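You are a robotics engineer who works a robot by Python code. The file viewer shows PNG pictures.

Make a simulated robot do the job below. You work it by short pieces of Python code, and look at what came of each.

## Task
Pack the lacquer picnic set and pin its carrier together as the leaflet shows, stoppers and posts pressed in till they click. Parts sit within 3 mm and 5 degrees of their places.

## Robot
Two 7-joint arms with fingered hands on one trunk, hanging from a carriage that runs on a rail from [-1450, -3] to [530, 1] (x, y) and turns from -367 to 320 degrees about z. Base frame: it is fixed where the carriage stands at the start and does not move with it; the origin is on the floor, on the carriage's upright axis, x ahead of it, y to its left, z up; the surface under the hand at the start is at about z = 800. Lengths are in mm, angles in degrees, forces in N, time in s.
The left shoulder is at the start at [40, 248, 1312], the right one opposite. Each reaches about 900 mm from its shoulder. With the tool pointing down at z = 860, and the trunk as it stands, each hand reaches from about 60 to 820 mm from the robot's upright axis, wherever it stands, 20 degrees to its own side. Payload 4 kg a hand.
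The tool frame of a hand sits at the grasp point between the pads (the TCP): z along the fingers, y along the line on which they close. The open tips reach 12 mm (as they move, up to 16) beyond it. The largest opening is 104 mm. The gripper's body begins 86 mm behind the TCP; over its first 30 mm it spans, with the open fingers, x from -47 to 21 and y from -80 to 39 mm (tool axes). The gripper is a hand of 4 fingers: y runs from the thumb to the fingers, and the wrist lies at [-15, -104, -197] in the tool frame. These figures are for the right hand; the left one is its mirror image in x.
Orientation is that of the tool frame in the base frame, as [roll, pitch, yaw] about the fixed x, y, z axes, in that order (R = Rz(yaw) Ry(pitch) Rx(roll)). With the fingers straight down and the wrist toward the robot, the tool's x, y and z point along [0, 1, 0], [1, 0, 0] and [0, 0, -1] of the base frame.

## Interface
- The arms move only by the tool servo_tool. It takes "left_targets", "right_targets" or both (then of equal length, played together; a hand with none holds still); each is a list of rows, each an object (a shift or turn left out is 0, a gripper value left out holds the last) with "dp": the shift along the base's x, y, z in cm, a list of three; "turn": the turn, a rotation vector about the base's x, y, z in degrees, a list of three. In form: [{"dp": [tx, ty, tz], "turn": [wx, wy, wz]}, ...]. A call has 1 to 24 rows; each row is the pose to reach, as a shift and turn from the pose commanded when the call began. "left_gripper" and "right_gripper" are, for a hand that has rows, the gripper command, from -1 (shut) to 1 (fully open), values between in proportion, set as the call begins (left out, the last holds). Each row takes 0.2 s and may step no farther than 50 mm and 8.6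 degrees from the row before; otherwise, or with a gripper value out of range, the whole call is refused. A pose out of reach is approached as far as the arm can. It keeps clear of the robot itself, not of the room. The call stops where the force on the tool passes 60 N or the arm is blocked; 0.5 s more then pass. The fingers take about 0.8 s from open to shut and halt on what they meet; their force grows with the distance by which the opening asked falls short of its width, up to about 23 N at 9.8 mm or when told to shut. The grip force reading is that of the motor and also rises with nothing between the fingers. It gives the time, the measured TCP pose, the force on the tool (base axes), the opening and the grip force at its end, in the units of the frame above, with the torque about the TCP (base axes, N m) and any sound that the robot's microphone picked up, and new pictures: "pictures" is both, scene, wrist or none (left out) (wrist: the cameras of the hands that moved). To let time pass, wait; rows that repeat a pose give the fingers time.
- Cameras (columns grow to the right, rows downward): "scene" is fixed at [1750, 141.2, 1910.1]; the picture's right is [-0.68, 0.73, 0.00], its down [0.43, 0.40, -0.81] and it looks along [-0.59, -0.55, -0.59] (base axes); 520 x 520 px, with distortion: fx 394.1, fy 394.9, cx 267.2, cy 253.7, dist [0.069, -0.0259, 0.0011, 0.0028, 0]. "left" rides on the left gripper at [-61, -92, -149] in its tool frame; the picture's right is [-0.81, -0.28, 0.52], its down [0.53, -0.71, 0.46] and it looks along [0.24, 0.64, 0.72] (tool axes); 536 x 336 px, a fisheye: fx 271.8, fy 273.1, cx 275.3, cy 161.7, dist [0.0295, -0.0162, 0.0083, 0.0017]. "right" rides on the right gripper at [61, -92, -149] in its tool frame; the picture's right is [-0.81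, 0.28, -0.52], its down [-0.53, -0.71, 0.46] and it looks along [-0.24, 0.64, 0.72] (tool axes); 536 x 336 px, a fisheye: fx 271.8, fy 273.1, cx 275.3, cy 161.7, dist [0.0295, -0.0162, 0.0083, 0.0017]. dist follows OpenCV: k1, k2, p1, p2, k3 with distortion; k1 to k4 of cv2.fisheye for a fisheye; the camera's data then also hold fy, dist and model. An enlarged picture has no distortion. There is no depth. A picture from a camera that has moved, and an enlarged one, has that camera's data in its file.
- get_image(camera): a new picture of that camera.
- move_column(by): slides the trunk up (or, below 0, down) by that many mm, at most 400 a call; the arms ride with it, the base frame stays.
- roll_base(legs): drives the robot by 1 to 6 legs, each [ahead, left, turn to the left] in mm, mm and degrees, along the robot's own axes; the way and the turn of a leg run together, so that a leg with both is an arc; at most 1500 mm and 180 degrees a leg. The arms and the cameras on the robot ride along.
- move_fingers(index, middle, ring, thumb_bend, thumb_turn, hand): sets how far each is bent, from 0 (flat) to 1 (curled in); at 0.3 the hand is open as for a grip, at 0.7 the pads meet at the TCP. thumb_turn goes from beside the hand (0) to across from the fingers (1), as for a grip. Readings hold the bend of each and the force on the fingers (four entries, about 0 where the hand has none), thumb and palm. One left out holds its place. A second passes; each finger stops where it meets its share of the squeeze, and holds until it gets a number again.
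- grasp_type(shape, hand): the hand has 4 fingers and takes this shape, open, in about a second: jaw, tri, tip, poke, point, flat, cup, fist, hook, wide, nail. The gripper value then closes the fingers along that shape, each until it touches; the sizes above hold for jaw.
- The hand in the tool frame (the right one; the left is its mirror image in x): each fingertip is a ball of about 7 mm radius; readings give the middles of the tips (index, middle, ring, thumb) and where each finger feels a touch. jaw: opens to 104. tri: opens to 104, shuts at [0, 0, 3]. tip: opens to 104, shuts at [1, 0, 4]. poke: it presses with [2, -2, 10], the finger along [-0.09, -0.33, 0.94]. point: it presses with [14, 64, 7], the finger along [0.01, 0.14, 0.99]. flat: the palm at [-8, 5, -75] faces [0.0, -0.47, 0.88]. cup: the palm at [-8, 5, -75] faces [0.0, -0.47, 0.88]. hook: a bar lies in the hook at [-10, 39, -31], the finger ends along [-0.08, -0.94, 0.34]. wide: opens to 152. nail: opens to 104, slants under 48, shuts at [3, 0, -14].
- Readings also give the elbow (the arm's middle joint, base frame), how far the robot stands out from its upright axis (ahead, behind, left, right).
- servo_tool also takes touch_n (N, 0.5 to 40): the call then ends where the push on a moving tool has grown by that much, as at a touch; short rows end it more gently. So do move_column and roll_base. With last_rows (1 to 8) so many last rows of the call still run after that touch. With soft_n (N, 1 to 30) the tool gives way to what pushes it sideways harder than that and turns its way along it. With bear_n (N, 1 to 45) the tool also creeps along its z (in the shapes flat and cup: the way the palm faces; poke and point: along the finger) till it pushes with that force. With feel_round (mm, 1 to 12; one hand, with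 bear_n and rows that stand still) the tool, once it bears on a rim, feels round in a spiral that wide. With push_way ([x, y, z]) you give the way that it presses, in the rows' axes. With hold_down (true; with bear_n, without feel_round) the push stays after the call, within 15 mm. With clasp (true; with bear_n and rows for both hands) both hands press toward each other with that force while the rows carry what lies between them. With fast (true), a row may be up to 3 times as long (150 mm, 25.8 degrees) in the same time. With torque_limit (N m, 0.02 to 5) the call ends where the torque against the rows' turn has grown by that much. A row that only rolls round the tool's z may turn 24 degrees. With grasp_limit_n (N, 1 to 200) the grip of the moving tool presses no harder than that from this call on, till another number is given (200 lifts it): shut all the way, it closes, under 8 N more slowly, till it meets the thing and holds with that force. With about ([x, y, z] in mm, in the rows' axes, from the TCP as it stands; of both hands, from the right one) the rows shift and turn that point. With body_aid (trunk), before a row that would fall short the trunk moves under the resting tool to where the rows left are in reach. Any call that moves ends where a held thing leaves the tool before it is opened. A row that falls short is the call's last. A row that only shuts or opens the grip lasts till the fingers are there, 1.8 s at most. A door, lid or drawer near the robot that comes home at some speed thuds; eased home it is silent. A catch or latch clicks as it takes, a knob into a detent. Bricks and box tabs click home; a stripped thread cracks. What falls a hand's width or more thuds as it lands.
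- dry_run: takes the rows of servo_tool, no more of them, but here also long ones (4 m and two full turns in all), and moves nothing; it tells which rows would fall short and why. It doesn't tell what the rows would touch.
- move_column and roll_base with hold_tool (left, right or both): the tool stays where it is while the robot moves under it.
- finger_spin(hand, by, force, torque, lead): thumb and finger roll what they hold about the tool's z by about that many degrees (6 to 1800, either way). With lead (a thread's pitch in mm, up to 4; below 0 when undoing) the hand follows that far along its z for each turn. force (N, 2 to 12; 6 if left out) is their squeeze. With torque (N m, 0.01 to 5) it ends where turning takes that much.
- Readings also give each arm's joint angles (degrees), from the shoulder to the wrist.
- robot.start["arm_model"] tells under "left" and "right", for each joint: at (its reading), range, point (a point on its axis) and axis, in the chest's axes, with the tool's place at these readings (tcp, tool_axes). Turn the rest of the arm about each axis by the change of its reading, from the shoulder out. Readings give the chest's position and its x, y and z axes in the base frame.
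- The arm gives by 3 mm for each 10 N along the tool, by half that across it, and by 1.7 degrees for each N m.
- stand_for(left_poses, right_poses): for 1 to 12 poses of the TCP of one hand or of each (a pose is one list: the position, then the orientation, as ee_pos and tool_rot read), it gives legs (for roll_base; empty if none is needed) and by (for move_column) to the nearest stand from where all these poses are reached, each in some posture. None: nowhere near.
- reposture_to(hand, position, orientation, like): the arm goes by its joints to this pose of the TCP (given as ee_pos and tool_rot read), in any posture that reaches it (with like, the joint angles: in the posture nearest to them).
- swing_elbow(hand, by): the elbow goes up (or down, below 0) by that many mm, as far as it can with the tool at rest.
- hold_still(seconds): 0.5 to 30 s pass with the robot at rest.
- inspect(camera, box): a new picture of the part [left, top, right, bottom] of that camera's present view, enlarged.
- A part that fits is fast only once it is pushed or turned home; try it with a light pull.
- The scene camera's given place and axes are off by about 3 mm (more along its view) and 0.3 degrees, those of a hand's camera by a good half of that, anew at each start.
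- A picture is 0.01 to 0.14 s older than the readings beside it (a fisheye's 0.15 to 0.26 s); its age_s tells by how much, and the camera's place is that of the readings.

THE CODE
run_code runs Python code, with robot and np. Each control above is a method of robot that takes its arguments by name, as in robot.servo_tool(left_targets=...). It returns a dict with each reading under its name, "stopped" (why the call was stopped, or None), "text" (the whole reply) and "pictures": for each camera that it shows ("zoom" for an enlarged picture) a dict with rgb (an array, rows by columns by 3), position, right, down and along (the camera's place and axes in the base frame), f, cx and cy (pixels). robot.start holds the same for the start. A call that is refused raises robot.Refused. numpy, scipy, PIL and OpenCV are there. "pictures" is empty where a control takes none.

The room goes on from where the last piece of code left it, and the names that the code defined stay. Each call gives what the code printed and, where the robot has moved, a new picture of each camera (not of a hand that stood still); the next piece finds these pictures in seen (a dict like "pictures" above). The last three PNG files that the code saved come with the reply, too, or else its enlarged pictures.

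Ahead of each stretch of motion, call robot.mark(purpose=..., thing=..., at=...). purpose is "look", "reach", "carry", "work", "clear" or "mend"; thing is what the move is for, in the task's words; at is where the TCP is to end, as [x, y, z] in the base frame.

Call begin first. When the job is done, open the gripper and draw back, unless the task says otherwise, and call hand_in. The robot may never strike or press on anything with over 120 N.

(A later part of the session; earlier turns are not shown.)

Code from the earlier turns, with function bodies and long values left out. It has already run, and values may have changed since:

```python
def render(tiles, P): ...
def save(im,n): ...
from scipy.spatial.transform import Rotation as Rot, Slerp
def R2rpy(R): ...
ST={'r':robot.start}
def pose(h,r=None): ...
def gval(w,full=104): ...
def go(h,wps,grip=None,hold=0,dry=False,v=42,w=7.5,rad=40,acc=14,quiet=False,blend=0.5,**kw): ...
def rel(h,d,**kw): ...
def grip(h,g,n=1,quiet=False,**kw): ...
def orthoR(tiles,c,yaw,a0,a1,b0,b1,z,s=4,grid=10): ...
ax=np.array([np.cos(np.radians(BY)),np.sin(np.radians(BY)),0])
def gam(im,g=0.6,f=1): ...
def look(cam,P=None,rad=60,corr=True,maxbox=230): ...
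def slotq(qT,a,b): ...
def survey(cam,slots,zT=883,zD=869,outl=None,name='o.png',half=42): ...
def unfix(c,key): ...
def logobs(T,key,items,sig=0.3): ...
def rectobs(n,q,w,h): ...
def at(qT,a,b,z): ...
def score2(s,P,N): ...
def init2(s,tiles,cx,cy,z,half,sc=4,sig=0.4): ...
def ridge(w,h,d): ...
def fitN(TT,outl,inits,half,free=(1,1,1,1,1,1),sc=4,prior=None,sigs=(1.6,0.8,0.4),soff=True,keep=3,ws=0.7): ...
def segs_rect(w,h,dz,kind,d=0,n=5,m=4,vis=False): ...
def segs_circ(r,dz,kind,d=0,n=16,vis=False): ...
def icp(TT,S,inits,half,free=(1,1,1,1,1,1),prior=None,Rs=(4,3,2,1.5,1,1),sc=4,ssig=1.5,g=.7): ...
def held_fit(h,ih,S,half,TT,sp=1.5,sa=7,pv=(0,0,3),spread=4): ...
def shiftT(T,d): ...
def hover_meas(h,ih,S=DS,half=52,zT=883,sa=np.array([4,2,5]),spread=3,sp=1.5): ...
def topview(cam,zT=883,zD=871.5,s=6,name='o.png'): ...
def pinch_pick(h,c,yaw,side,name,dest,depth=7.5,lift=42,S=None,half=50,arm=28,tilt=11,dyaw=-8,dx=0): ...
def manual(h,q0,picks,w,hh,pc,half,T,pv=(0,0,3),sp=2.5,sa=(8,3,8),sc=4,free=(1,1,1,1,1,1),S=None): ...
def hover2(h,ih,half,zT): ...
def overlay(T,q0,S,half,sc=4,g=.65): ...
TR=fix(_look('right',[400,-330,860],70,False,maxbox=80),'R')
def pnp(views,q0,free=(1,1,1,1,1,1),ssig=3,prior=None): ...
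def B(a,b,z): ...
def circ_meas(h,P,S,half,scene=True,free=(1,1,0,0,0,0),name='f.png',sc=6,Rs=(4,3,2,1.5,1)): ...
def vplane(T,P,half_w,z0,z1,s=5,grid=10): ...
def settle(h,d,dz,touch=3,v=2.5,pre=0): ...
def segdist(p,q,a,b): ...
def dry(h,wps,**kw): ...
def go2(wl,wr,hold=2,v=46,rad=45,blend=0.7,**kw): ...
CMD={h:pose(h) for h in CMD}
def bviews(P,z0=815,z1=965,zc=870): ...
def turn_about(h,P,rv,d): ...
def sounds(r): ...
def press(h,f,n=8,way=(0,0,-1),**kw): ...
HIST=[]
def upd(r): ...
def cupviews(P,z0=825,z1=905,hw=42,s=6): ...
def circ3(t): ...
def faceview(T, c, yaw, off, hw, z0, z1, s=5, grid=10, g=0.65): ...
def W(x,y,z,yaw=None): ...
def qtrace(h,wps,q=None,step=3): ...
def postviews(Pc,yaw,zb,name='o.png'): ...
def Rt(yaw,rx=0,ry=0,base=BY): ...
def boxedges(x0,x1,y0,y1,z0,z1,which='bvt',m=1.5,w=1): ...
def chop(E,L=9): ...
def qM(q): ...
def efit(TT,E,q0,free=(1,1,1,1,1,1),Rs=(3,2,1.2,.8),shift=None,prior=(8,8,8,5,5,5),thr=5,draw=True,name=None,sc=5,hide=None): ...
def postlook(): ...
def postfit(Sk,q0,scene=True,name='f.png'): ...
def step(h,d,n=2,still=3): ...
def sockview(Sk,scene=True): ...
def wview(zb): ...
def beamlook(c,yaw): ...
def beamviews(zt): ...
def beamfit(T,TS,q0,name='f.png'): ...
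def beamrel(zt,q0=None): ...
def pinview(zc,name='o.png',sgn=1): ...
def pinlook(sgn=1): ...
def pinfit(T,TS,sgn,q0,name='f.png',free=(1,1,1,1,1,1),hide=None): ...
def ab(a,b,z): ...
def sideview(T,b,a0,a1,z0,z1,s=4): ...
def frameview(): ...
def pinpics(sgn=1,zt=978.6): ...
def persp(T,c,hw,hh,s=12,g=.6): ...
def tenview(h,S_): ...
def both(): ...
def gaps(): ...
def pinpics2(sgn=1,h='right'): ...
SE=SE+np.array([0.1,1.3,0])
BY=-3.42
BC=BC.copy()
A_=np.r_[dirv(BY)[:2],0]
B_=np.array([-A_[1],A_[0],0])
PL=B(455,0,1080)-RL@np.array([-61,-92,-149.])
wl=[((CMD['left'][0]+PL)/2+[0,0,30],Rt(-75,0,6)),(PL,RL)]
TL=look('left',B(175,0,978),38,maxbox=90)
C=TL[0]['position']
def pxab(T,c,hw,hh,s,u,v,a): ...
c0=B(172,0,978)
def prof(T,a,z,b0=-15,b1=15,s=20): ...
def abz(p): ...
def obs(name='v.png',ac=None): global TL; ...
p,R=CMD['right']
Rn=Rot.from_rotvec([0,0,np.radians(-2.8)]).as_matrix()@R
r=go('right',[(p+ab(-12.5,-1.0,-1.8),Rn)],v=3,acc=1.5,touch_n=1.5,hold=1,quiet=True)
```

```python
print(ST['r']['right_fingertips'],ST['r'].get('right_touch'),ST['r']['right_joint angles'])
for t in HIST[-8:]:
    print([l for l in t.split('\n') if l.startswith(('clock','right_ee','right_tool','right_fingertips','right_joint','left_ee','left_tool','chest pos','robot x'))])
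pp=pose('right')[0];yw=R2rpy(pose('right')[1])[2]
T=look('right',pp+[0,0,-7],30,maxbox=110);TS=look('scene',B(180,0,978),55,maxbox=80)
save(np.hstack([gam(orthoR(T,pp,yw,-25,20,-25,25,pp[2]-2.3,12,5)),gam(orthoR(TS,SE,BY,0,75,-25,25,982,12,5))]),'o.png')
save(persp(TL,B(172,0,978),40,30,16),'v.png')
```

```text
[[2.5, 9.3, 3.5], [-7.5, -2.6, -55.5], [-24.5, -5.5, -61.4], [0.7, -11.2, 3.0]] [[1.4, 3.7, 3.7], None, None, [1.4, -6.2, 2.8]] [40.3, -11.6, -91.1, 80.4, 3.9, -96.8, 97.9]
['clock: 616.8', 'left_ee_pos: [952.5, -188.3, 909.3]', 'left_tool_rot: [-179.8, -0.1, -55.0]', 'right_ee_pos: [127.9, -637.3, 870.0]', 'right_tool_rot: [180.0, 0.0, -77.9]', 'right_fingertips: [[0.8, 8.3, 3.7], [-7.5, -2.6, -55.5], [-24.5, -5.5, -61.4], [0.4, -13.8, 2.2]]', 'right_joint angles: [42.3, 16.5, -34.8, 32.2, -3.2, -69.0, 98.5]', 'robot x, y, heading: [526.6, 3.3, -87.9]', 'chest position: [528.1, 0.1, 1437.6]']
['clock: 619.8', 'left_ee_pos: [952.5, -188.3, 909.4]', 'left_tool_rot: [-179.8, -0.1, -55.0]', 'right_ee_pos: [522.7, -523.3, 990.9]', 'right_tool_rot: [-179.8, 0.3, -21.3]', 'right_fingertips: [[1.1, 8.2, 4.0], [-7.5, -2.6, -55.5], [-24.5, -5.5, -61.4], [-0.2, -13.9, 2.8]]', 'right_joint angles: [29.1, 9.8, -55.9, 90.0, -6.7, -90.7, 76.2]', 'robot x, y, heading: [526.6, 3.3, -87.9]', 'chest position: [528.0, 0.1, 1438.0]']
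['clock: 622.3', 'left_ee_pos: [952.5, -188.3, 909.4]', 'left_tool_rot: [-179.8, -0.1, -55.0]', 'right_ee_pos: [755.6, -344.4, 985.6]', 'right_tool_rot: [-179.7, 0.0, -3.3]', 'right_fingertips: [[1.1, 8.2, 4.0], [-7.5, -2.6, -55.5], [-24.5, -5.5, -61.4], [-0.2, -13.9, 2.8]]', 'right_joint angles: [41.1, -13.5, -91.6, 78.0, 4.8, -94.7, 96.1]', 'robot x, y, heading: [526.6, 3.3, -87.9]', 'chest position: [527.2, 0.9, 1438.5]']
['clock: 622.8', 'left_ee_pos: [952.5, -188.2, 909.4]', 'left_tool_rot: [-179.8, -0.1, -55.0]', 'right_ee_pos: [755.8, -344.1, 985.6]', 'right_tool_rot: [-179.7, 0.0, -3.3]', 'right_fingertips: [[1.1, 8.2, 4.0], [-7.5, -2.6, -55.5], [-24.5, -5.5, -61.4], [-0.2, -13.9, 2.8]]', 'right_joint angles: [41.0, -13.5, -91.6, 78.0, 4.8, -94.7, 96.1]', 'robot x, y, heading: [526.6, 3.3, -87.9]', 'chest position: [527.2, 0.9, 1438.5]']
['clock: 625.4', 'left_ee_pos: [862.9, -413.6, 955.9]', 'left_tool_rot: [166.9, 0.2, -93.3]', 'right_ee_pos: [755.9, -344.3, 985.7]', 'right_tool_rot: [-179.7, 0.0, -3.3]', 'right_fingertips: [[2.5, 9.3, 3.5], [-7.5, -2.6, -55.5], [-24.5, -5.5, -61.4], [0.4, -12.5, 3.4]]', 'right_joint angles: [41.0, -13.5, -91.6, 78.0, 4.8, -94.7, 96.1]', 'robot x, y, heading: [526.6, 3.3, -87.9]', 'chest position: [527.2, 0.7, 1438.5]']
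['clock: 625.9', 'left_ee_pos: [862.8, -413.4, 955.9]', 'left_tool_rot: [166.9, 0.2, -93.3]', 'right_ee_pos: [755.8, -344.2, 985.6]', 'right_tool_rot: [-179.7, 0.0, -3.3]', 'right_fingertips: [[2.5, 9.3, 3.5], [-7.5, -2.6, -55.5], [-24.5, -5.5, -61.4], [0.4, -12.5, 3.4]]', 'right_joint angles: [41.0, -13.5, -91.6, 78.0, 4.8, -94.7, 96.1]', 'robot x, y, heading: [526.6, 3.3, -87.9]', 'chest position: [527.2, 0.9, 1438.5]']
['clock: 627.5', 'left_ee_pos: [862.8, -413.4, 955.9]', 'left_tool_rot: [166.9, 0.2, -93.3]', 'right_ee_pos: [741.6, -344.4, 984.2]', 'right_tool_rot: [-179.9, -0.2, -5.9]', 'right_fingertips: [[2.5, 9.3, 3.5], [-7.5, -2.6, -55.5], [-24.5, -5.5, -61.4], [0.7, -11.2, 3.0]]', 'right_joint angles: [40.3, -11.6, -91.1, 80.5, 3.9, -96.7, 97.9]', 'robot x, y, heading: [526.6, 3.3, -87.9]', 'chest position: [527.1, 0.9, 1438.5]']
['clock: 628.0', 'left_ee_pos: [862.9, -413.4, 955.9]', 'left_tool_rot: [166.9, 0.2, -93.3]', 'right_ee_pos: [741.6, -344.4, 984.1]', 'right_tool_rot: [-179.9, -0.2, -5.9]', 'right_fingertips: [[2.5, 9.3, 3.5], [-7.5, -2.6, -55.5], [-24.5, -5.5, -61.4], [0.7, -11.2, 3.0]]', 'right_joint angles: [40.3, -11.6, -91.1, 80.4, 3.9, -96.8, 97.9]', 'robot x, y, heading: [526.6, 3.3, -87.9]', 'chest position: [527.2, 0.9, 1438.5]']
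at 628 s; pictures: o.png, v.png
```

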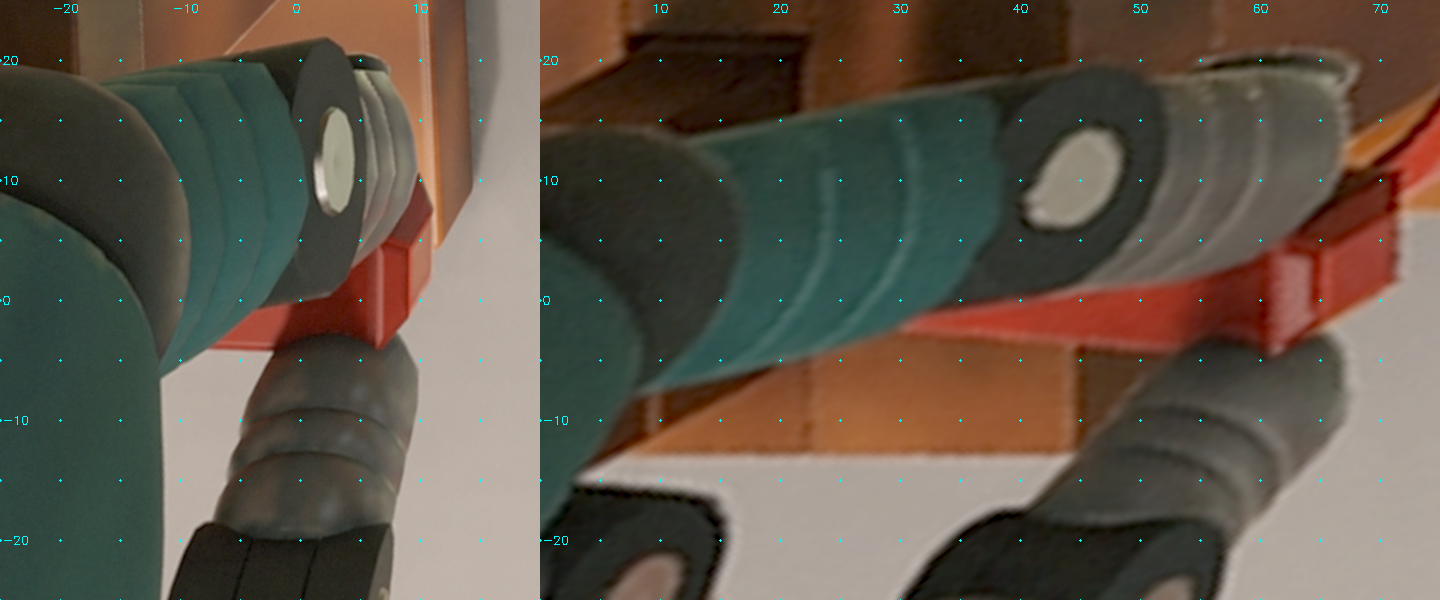

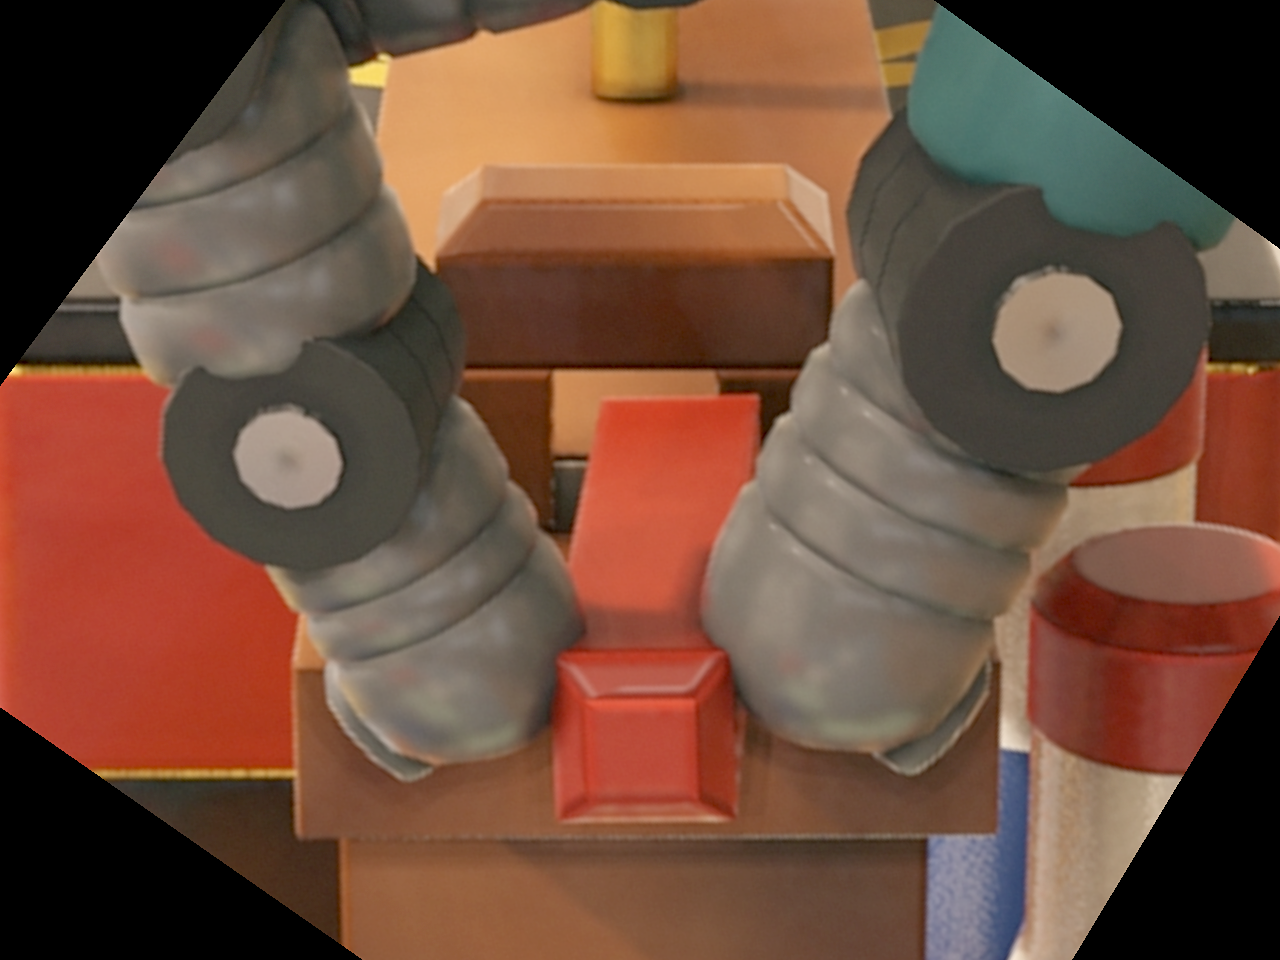

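```python
def obs(name='v.png',tl=6.5):
    upd(robot.hold_still(seconds=0.5))
    for h in ('left','right'): CMD[h]=pose(h)
    p,R=pose('right');a,b,z=abz(p);print('TCP',a,b,z,'rpy',np.round(R2rpy(R),1),'F',ST['r'].get('right_mean force'),ST['r']['right_finger forces'][::4],ST['r']['right_fingertips'][::3])
    global TL,TR;TL=look('left',B(170,0,978),30,maxbox=70)
    at=a+tl;an=at-46.3
    def fv(aa,z0,z1): return faceview(TL,SE,BY,aa-150,12,z0,z1,20,2,.75)
    TR=look('right',p+[0,0,-7],30,maxbox=110);yw=R2rpy(R)[2]
    o=gam(orthoR(TR,p,yw,-13,13,-14,14,p[2]-2.3,20,2))
    save(np.hstack([fv(157,964,992),fv(max(an,157),964,992),fv(at,964,992),o[:560]]),name)
    return round(an,1),round(at,1)
p,R=CMD['right'];Rn=Rot.from_rotvec([0,0,np.radians(2.5)]).as_matrix()@R
r=go('right',[(p+ab(-1.0,-0.3,-1.6),Rn)],v=1,acc=1,w=1,touch_n=1.5,hold=1,quiet=True);print(r['stopped'])
print(obs())
```

```text
None
TCP 203.99 -0.36 983.0 rpy [180.   -0.1  -3.6] F [-0.02, -0.07, 0.09] [3.4, 3.4] [[2.5, 9.3, 3.5], [-0.8, -11.9, 2.7]]
(np.float64(164.2), np.float64(210.5))
at 630 s; pictures: scene, v.png
```

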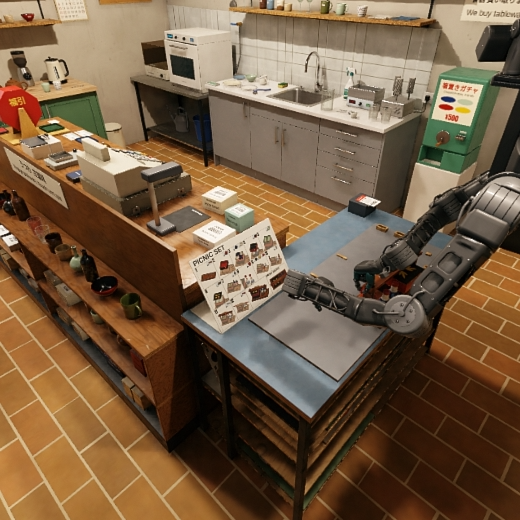

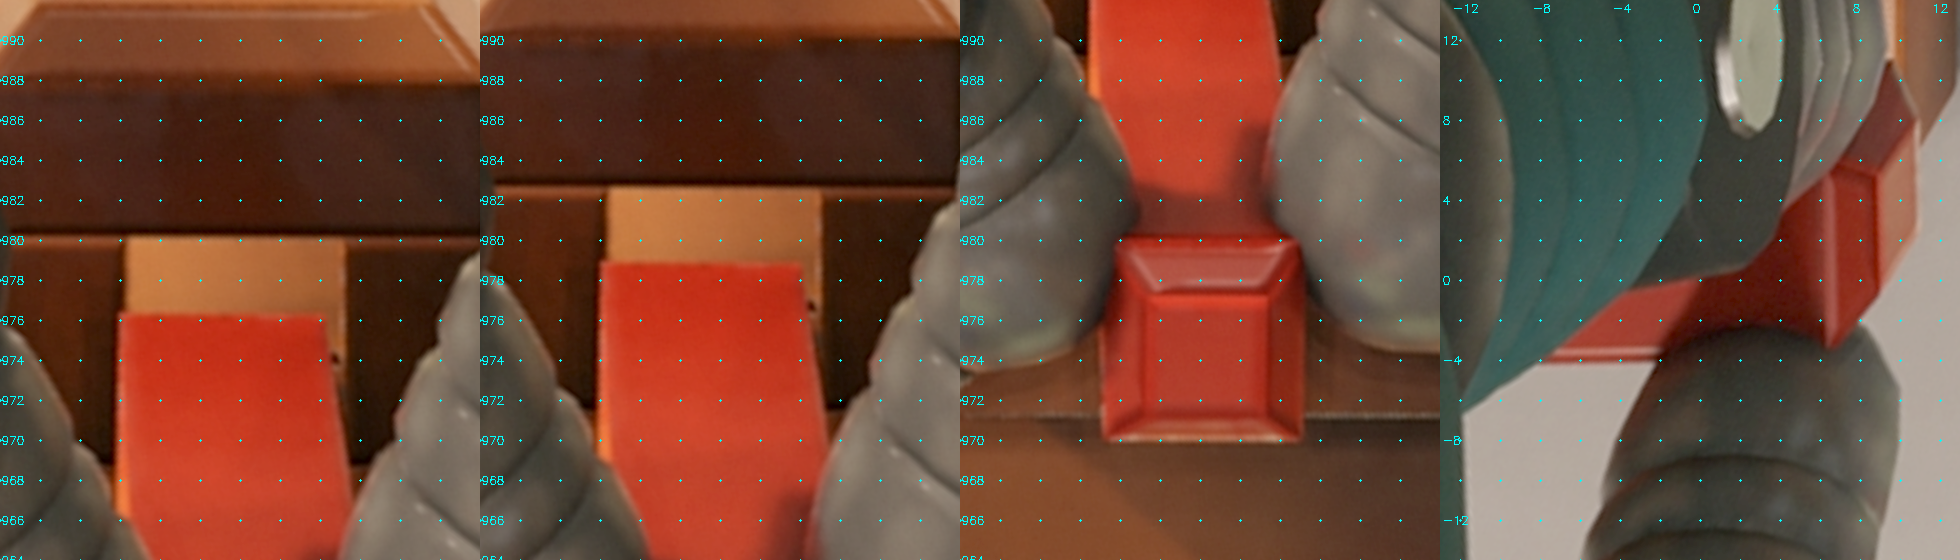

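```python
r=rel('right',ab(-4.0,0.4,-0.2),v=1.2,acc=1,touch_n=1.2,hold=1,quiet=True);print(r['stopped'])
print(obs())
```

```text
None
TCP 198.91 0.84 982.6 rpy [180.   -0.1  -3.6] F [0.12, 0.01, -0.19] [3.4, 3.4] [[2.5, 9.3, 3.5], [-0.8, -11.9, 2.7]]
(np.float64(159.1), np.float64(205.4))
at 631 s; pictures: scene, right, v.png
```

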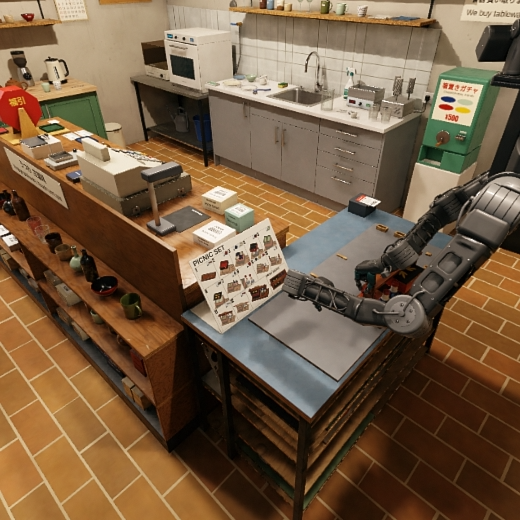

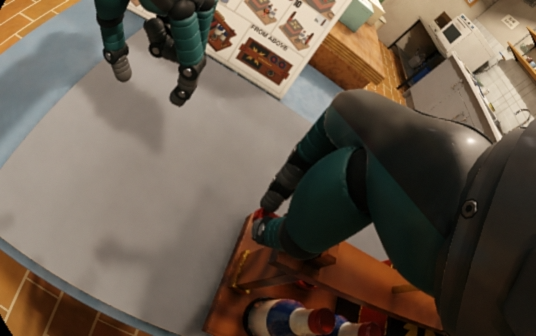

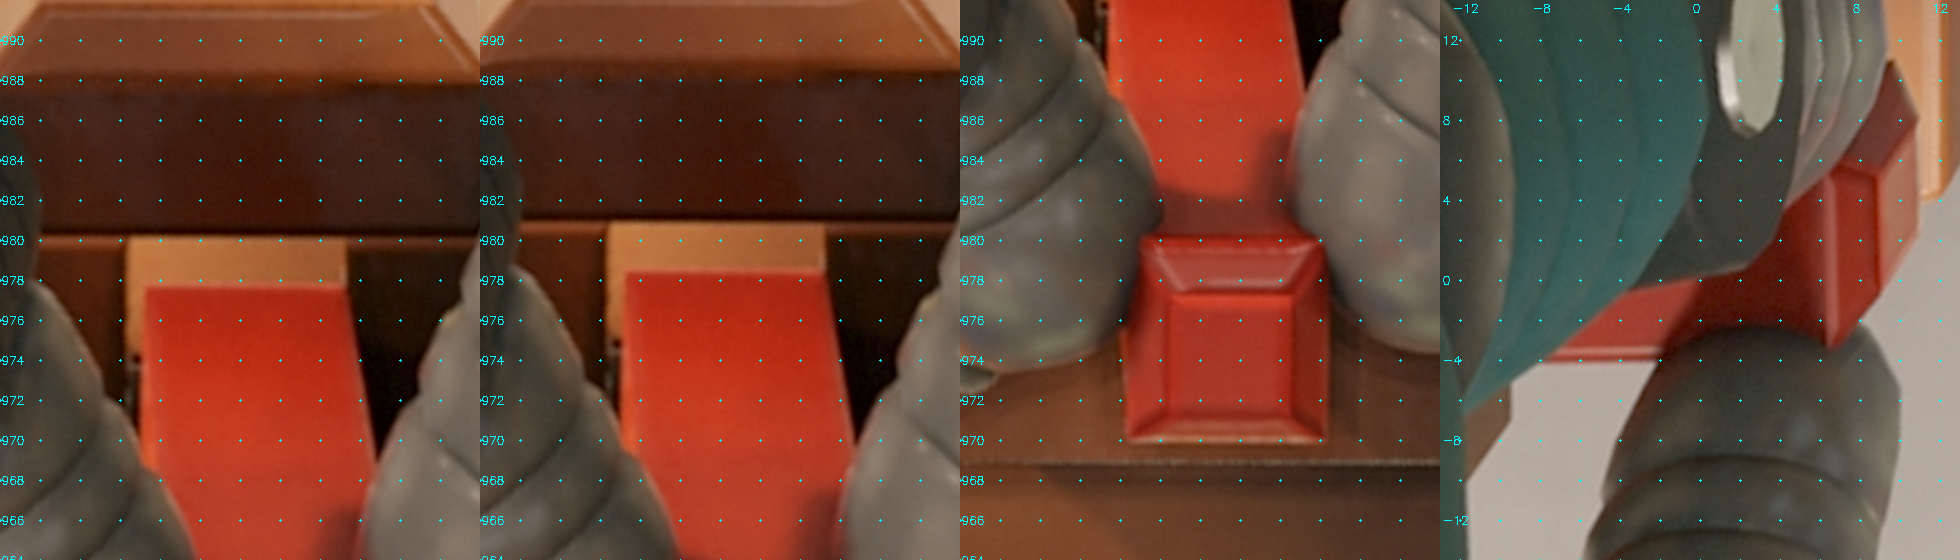

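```python
r=rel('right',ab(-6.0,-0.45,-0.15),v=1.2,acc=1,touch_n=1.2,hold=1,quiet=True);print(r['stopped'])
print(obs())
```

```text
None
TCP 195.07 -0.29 983.3 rpy [180.   -0.1  -3.6] F [-0.01, -0.05, 0.07] [3.8, 3.7] [[1.1, 8.4, 3.7], [0.2, -11.7, 2.9]]
(np.float64(155.3), np.float64(201.6))
at 633 s; pictures: scene, right, v.png
```

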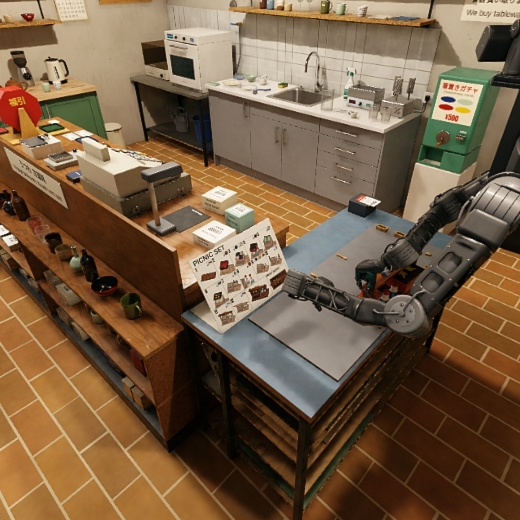

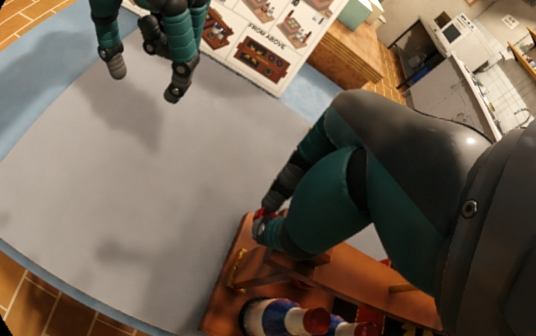

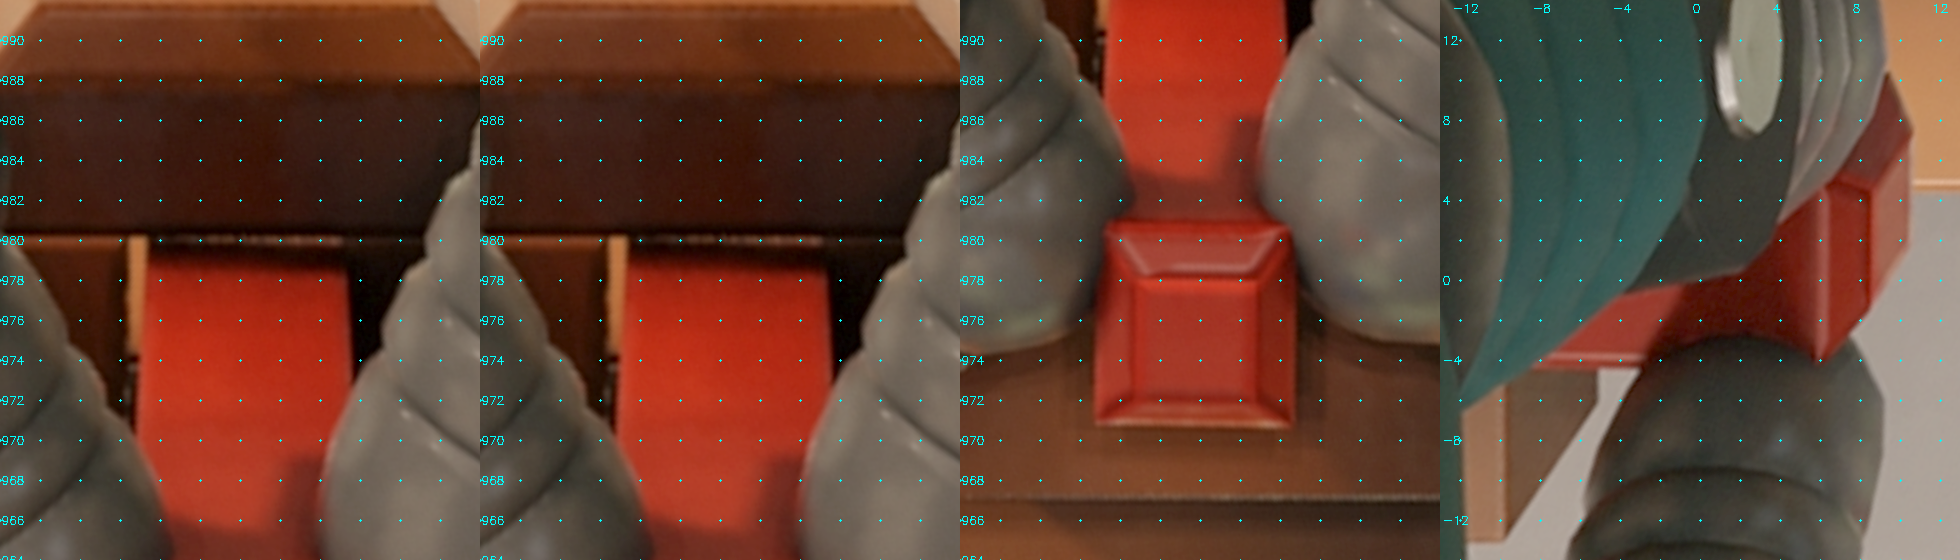

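```python
r=rel('right',ab(-9.0,-0.1,-1.3),v=1.3,acc=1,touch_n=1.2,hold=1,quiet=True);print(r['stopped'])
print(obs(tl=6.0))
```

```text
None
TCP 185.9 0.56 982.2 rpy [180.   -0.1  -3.6] F [0.18, 0.13, 0.65] [3.3, 3.3] [[1.1, 8.4, 3.7], [0.0, -12.0, 3.6]]
(np.float64(145.6), np.float64(191.9))
at 636 s; pictures: scene, right, v.png
```

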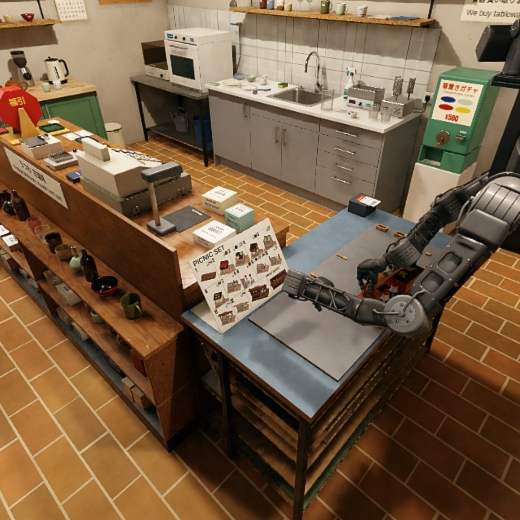

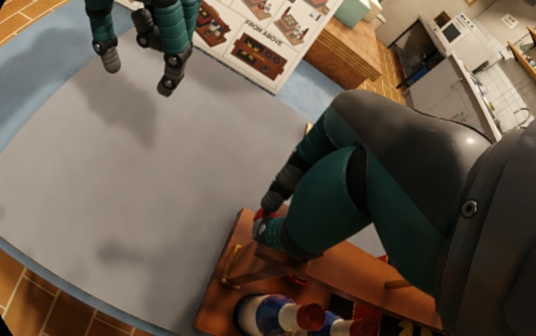

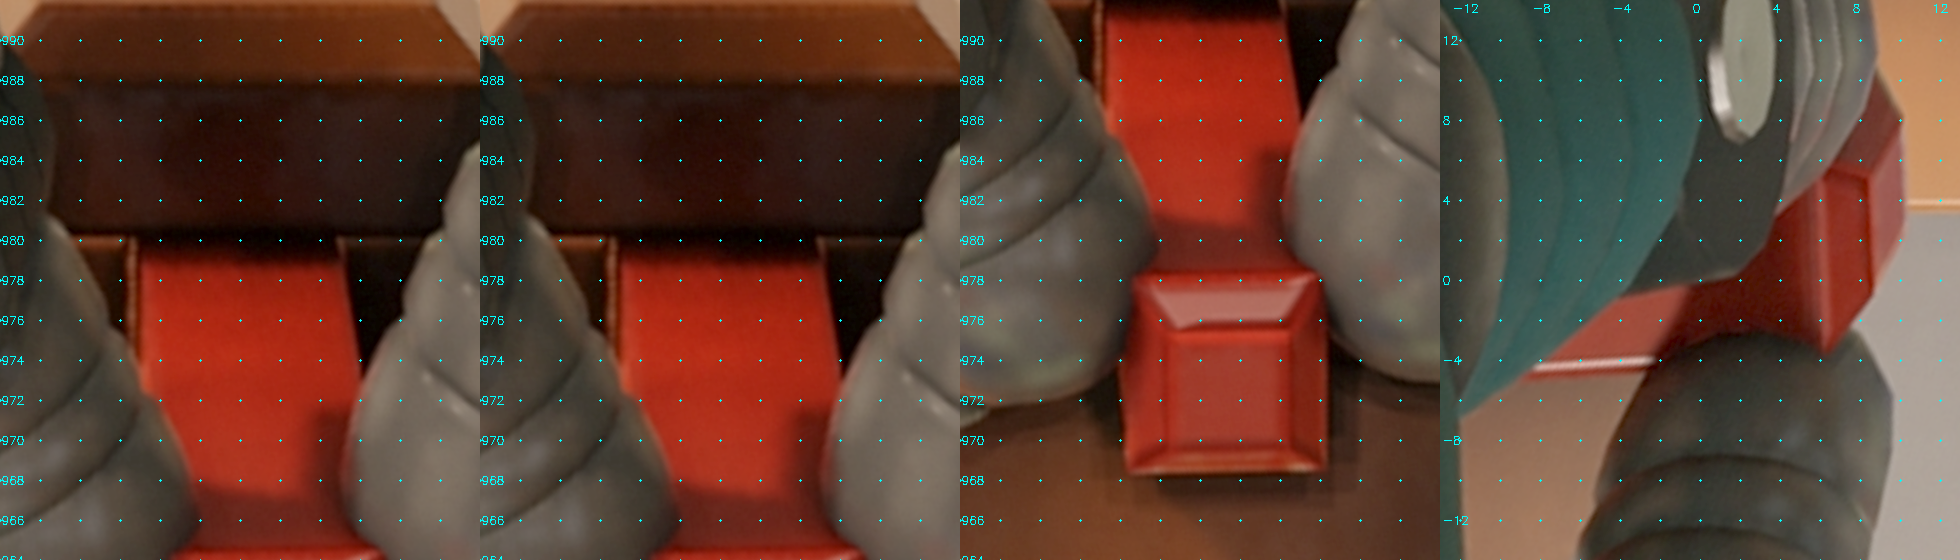

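```python
r=rel('right',ab(-9.0,-1.0,0.25),v=1.3,acc=1,touch_n=1.3,hold=1,quiet=True);print(r['stopped'])
print(obs(tl=6.0))
```

```text
None
TCP 177.13 -1.87 981.9 rpy [180.   -0.1  -3.7] F [0.43, 0.3, 0.32] [3.0, 3.5] [[1.1, 8.4, 3.7], [0.0, -12.0, 3.6]]
(np.float64(136.8), np.float64(183.1))
at 639 s; pictures: scene, right, v.png
```

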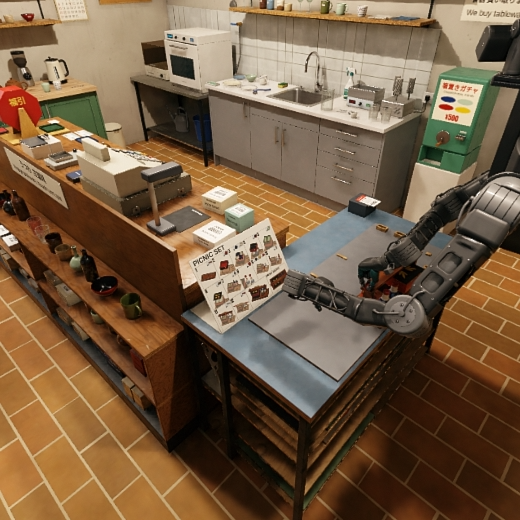

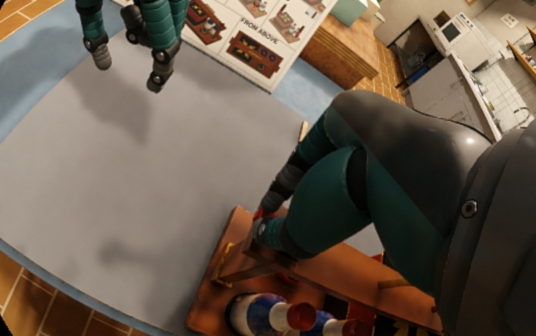

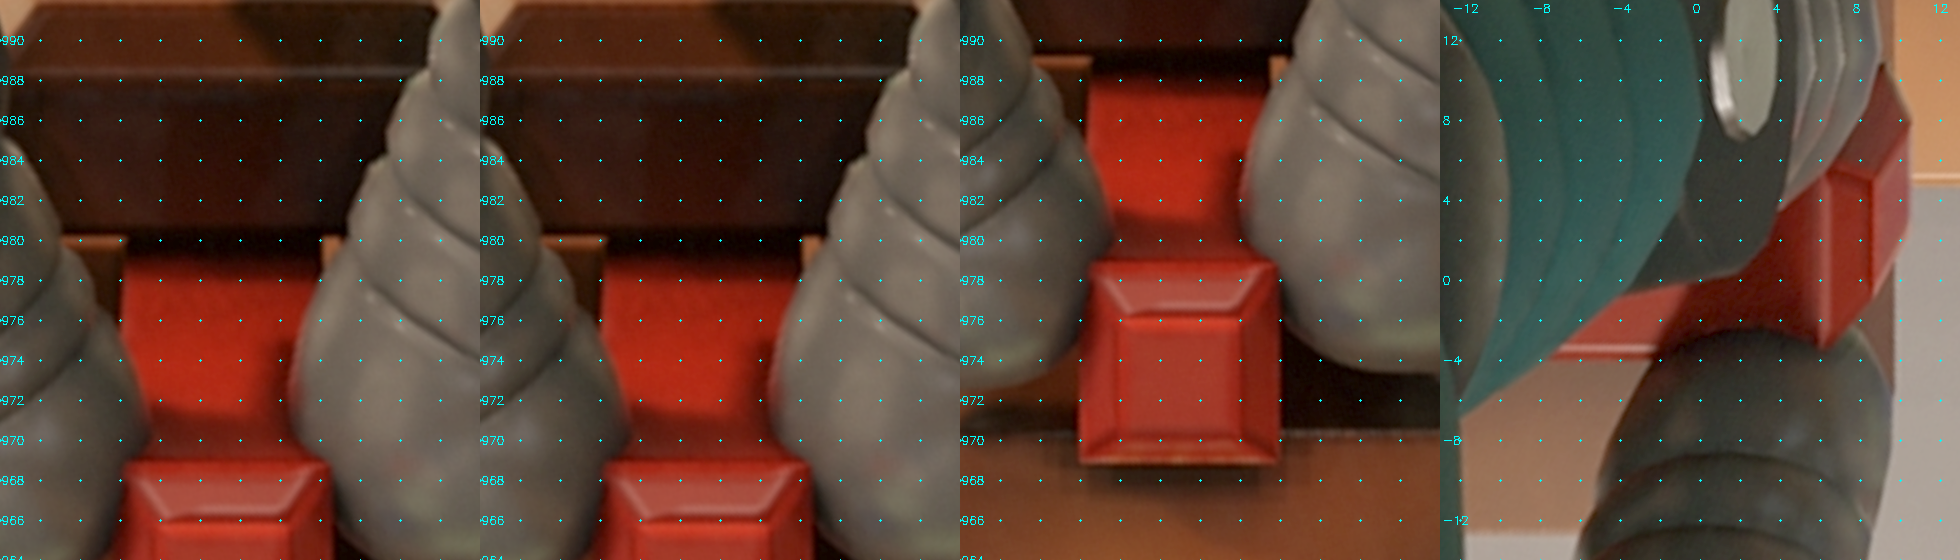

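```python
r=rel('right',ab(-9.7,0.4,0.15),v=1.3,acc=1,touch_n=1.2,hold=1,quiet=True);print(r['stopped'])
print(obs(tl=6.2))
```

```text
stopped in row 9 (right hand): the force on the tool changed by as much as was asked; the commanded pose now lies on the row's line, as far along as the tool got
TCP 168.72 -1.97 982.0 rpy [180.   -0.1  -3.6] F [0.11, 0.21, 0.66] [3.2, 3.4] [[1.1, 8.4, 3.7], [0.0, -12.0, 3.6]]
(np.float64(128.6), np.float64(174.9))
at 642 s; pictures: scene, right, v.png
```

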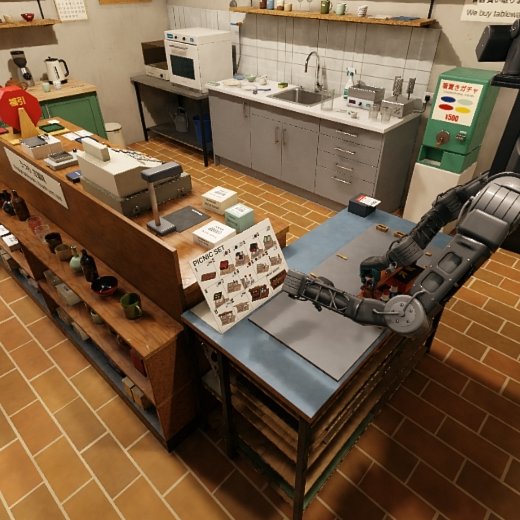

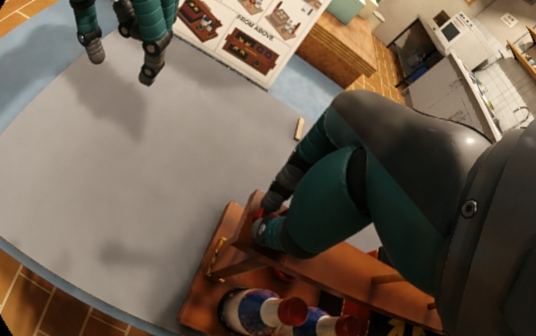

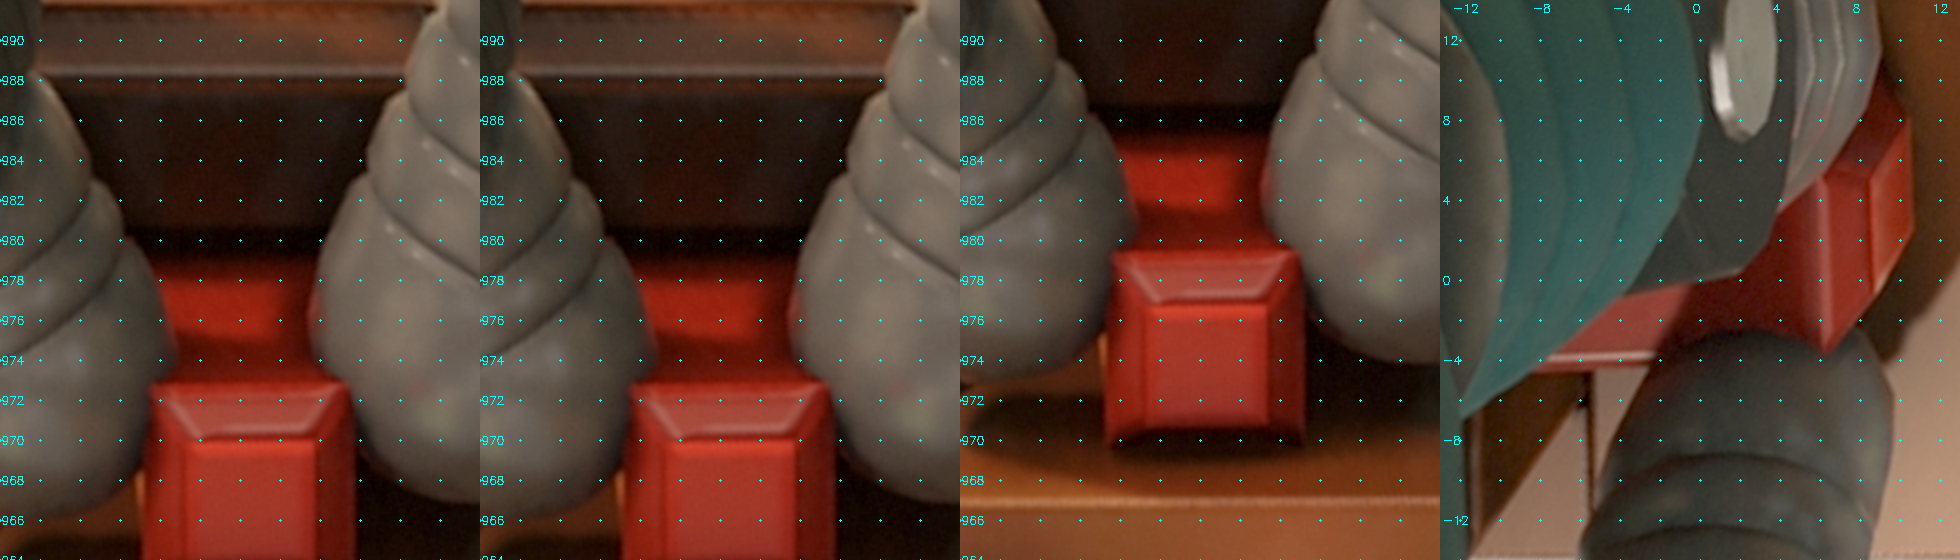

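```python
TR=look('right',B(172,0,975),34,maxbox=110);TS=look('scene',B(160,0,978),45,maxbox=70)
save(np.vstack([np.hstack([gam(orthoR(t,SE,BY,-30,45,-24,24,z,10,5)) for z in (978.7,968.6)]) for t in (TR,TS)]),'o.png')
save(persp(TS,B(160,0,978),50,38,12),'v.png')
```

```text
at 642 s; pictures: o.png, v.png
```

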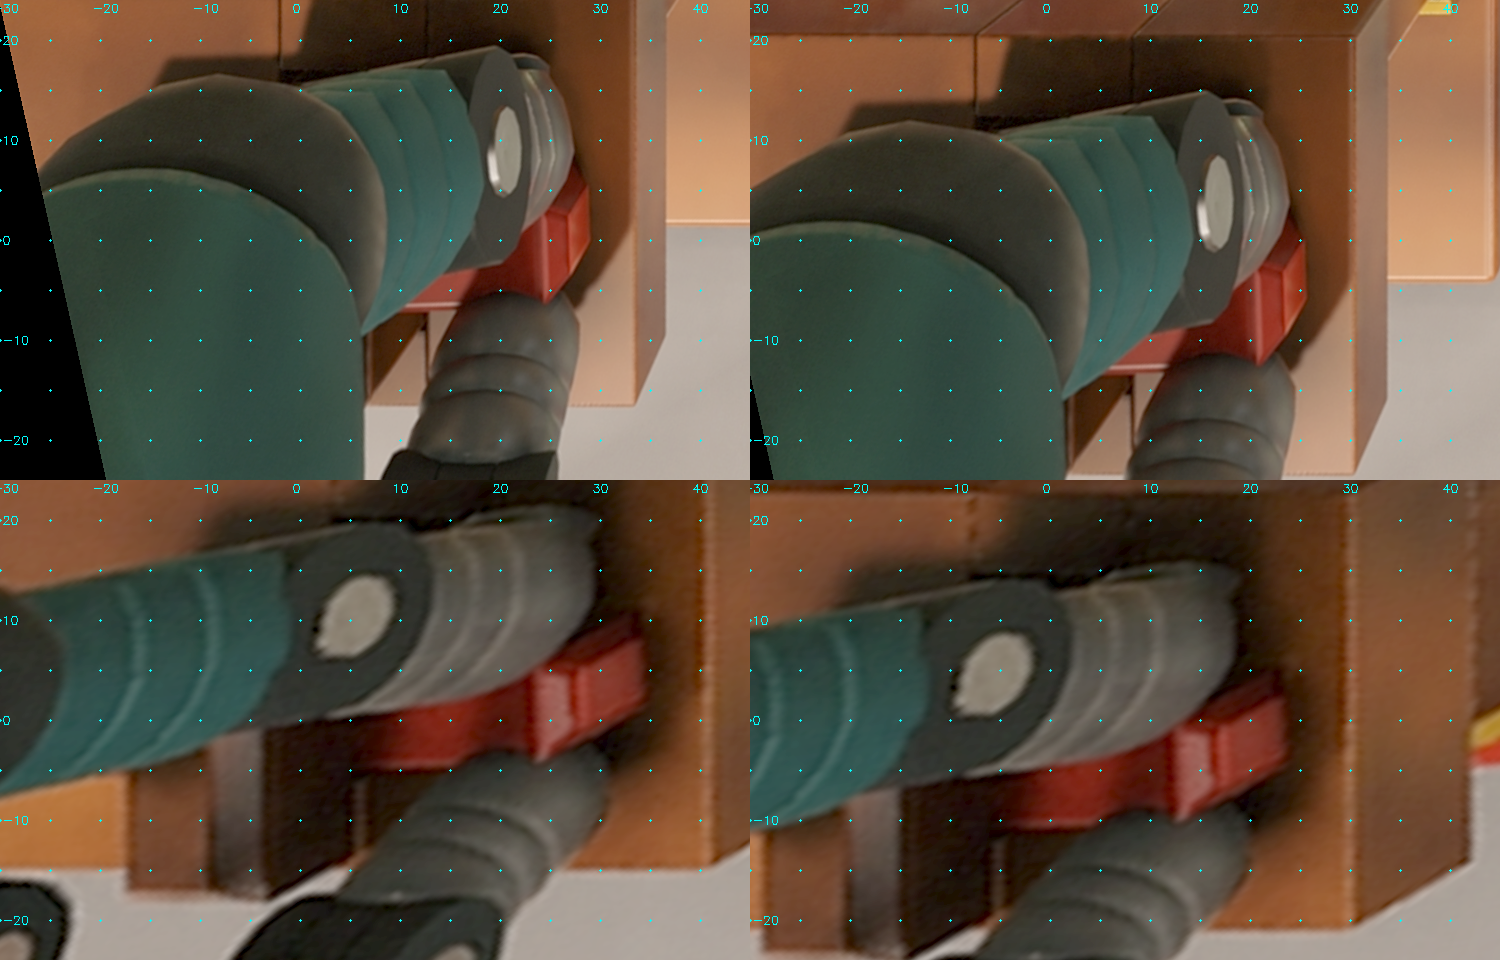

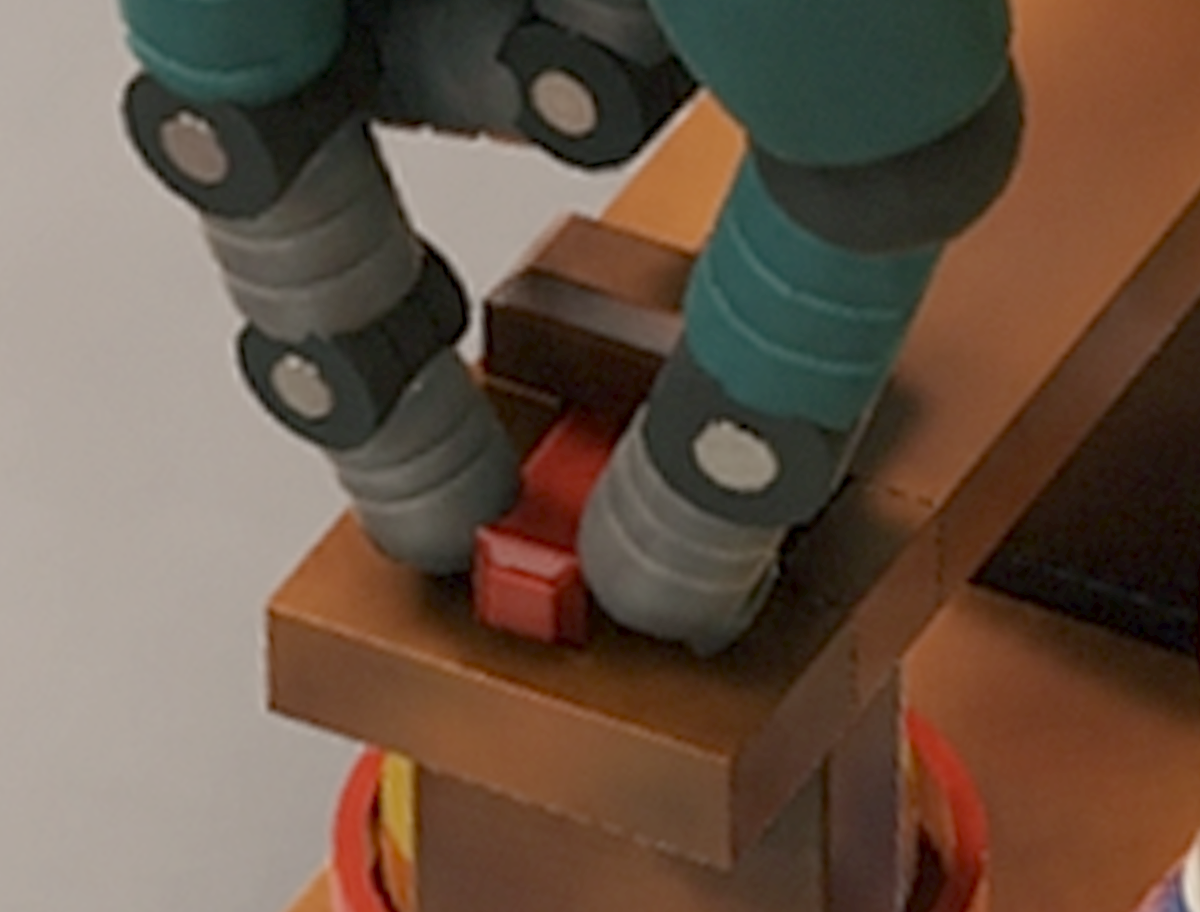

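```python
robot.mark(purpose='clear',thing='red pin',at=[float(x) for x in B(200,0,1060)])
r=grip('right',-1,n=1,grasp_limit_n=1.5,quiet=True);print(r['right_finger forces'],r['right_force'])
r=grip('right',gval(22),n=2,quiet=True);print(r['right_finger forces'],r['right_force'],r['right_gripper_width'],r['right_fingertips'],r.get('right_touch'))
CMD['right']=pose('right');print(abz(CMD['right'][0]))
TL=look('left',B(170,0,978),30,maxbox=70)
save(persp(TL,B(172,0,978),40,30,16),'v.png')
```

```text
[2.3, 0.1, 0.1, 0.0, 2.3, 0.0] [0.4, 1.3, 0.5]
[0.1, 0.1, 0.1, 0.0, 0.1, 0.1] [-0.3, -0.2, -0.4] 21.6 [[0.2, 18.2, 4.1], [-9.8, -4.0, -47.8], [-25.0, -7.2, -56.2], [0.3, -18.6, 3.9]] None
[168.62  -1.97 981.8 ]
at 644 s; pictures: scene, right, v.png
```

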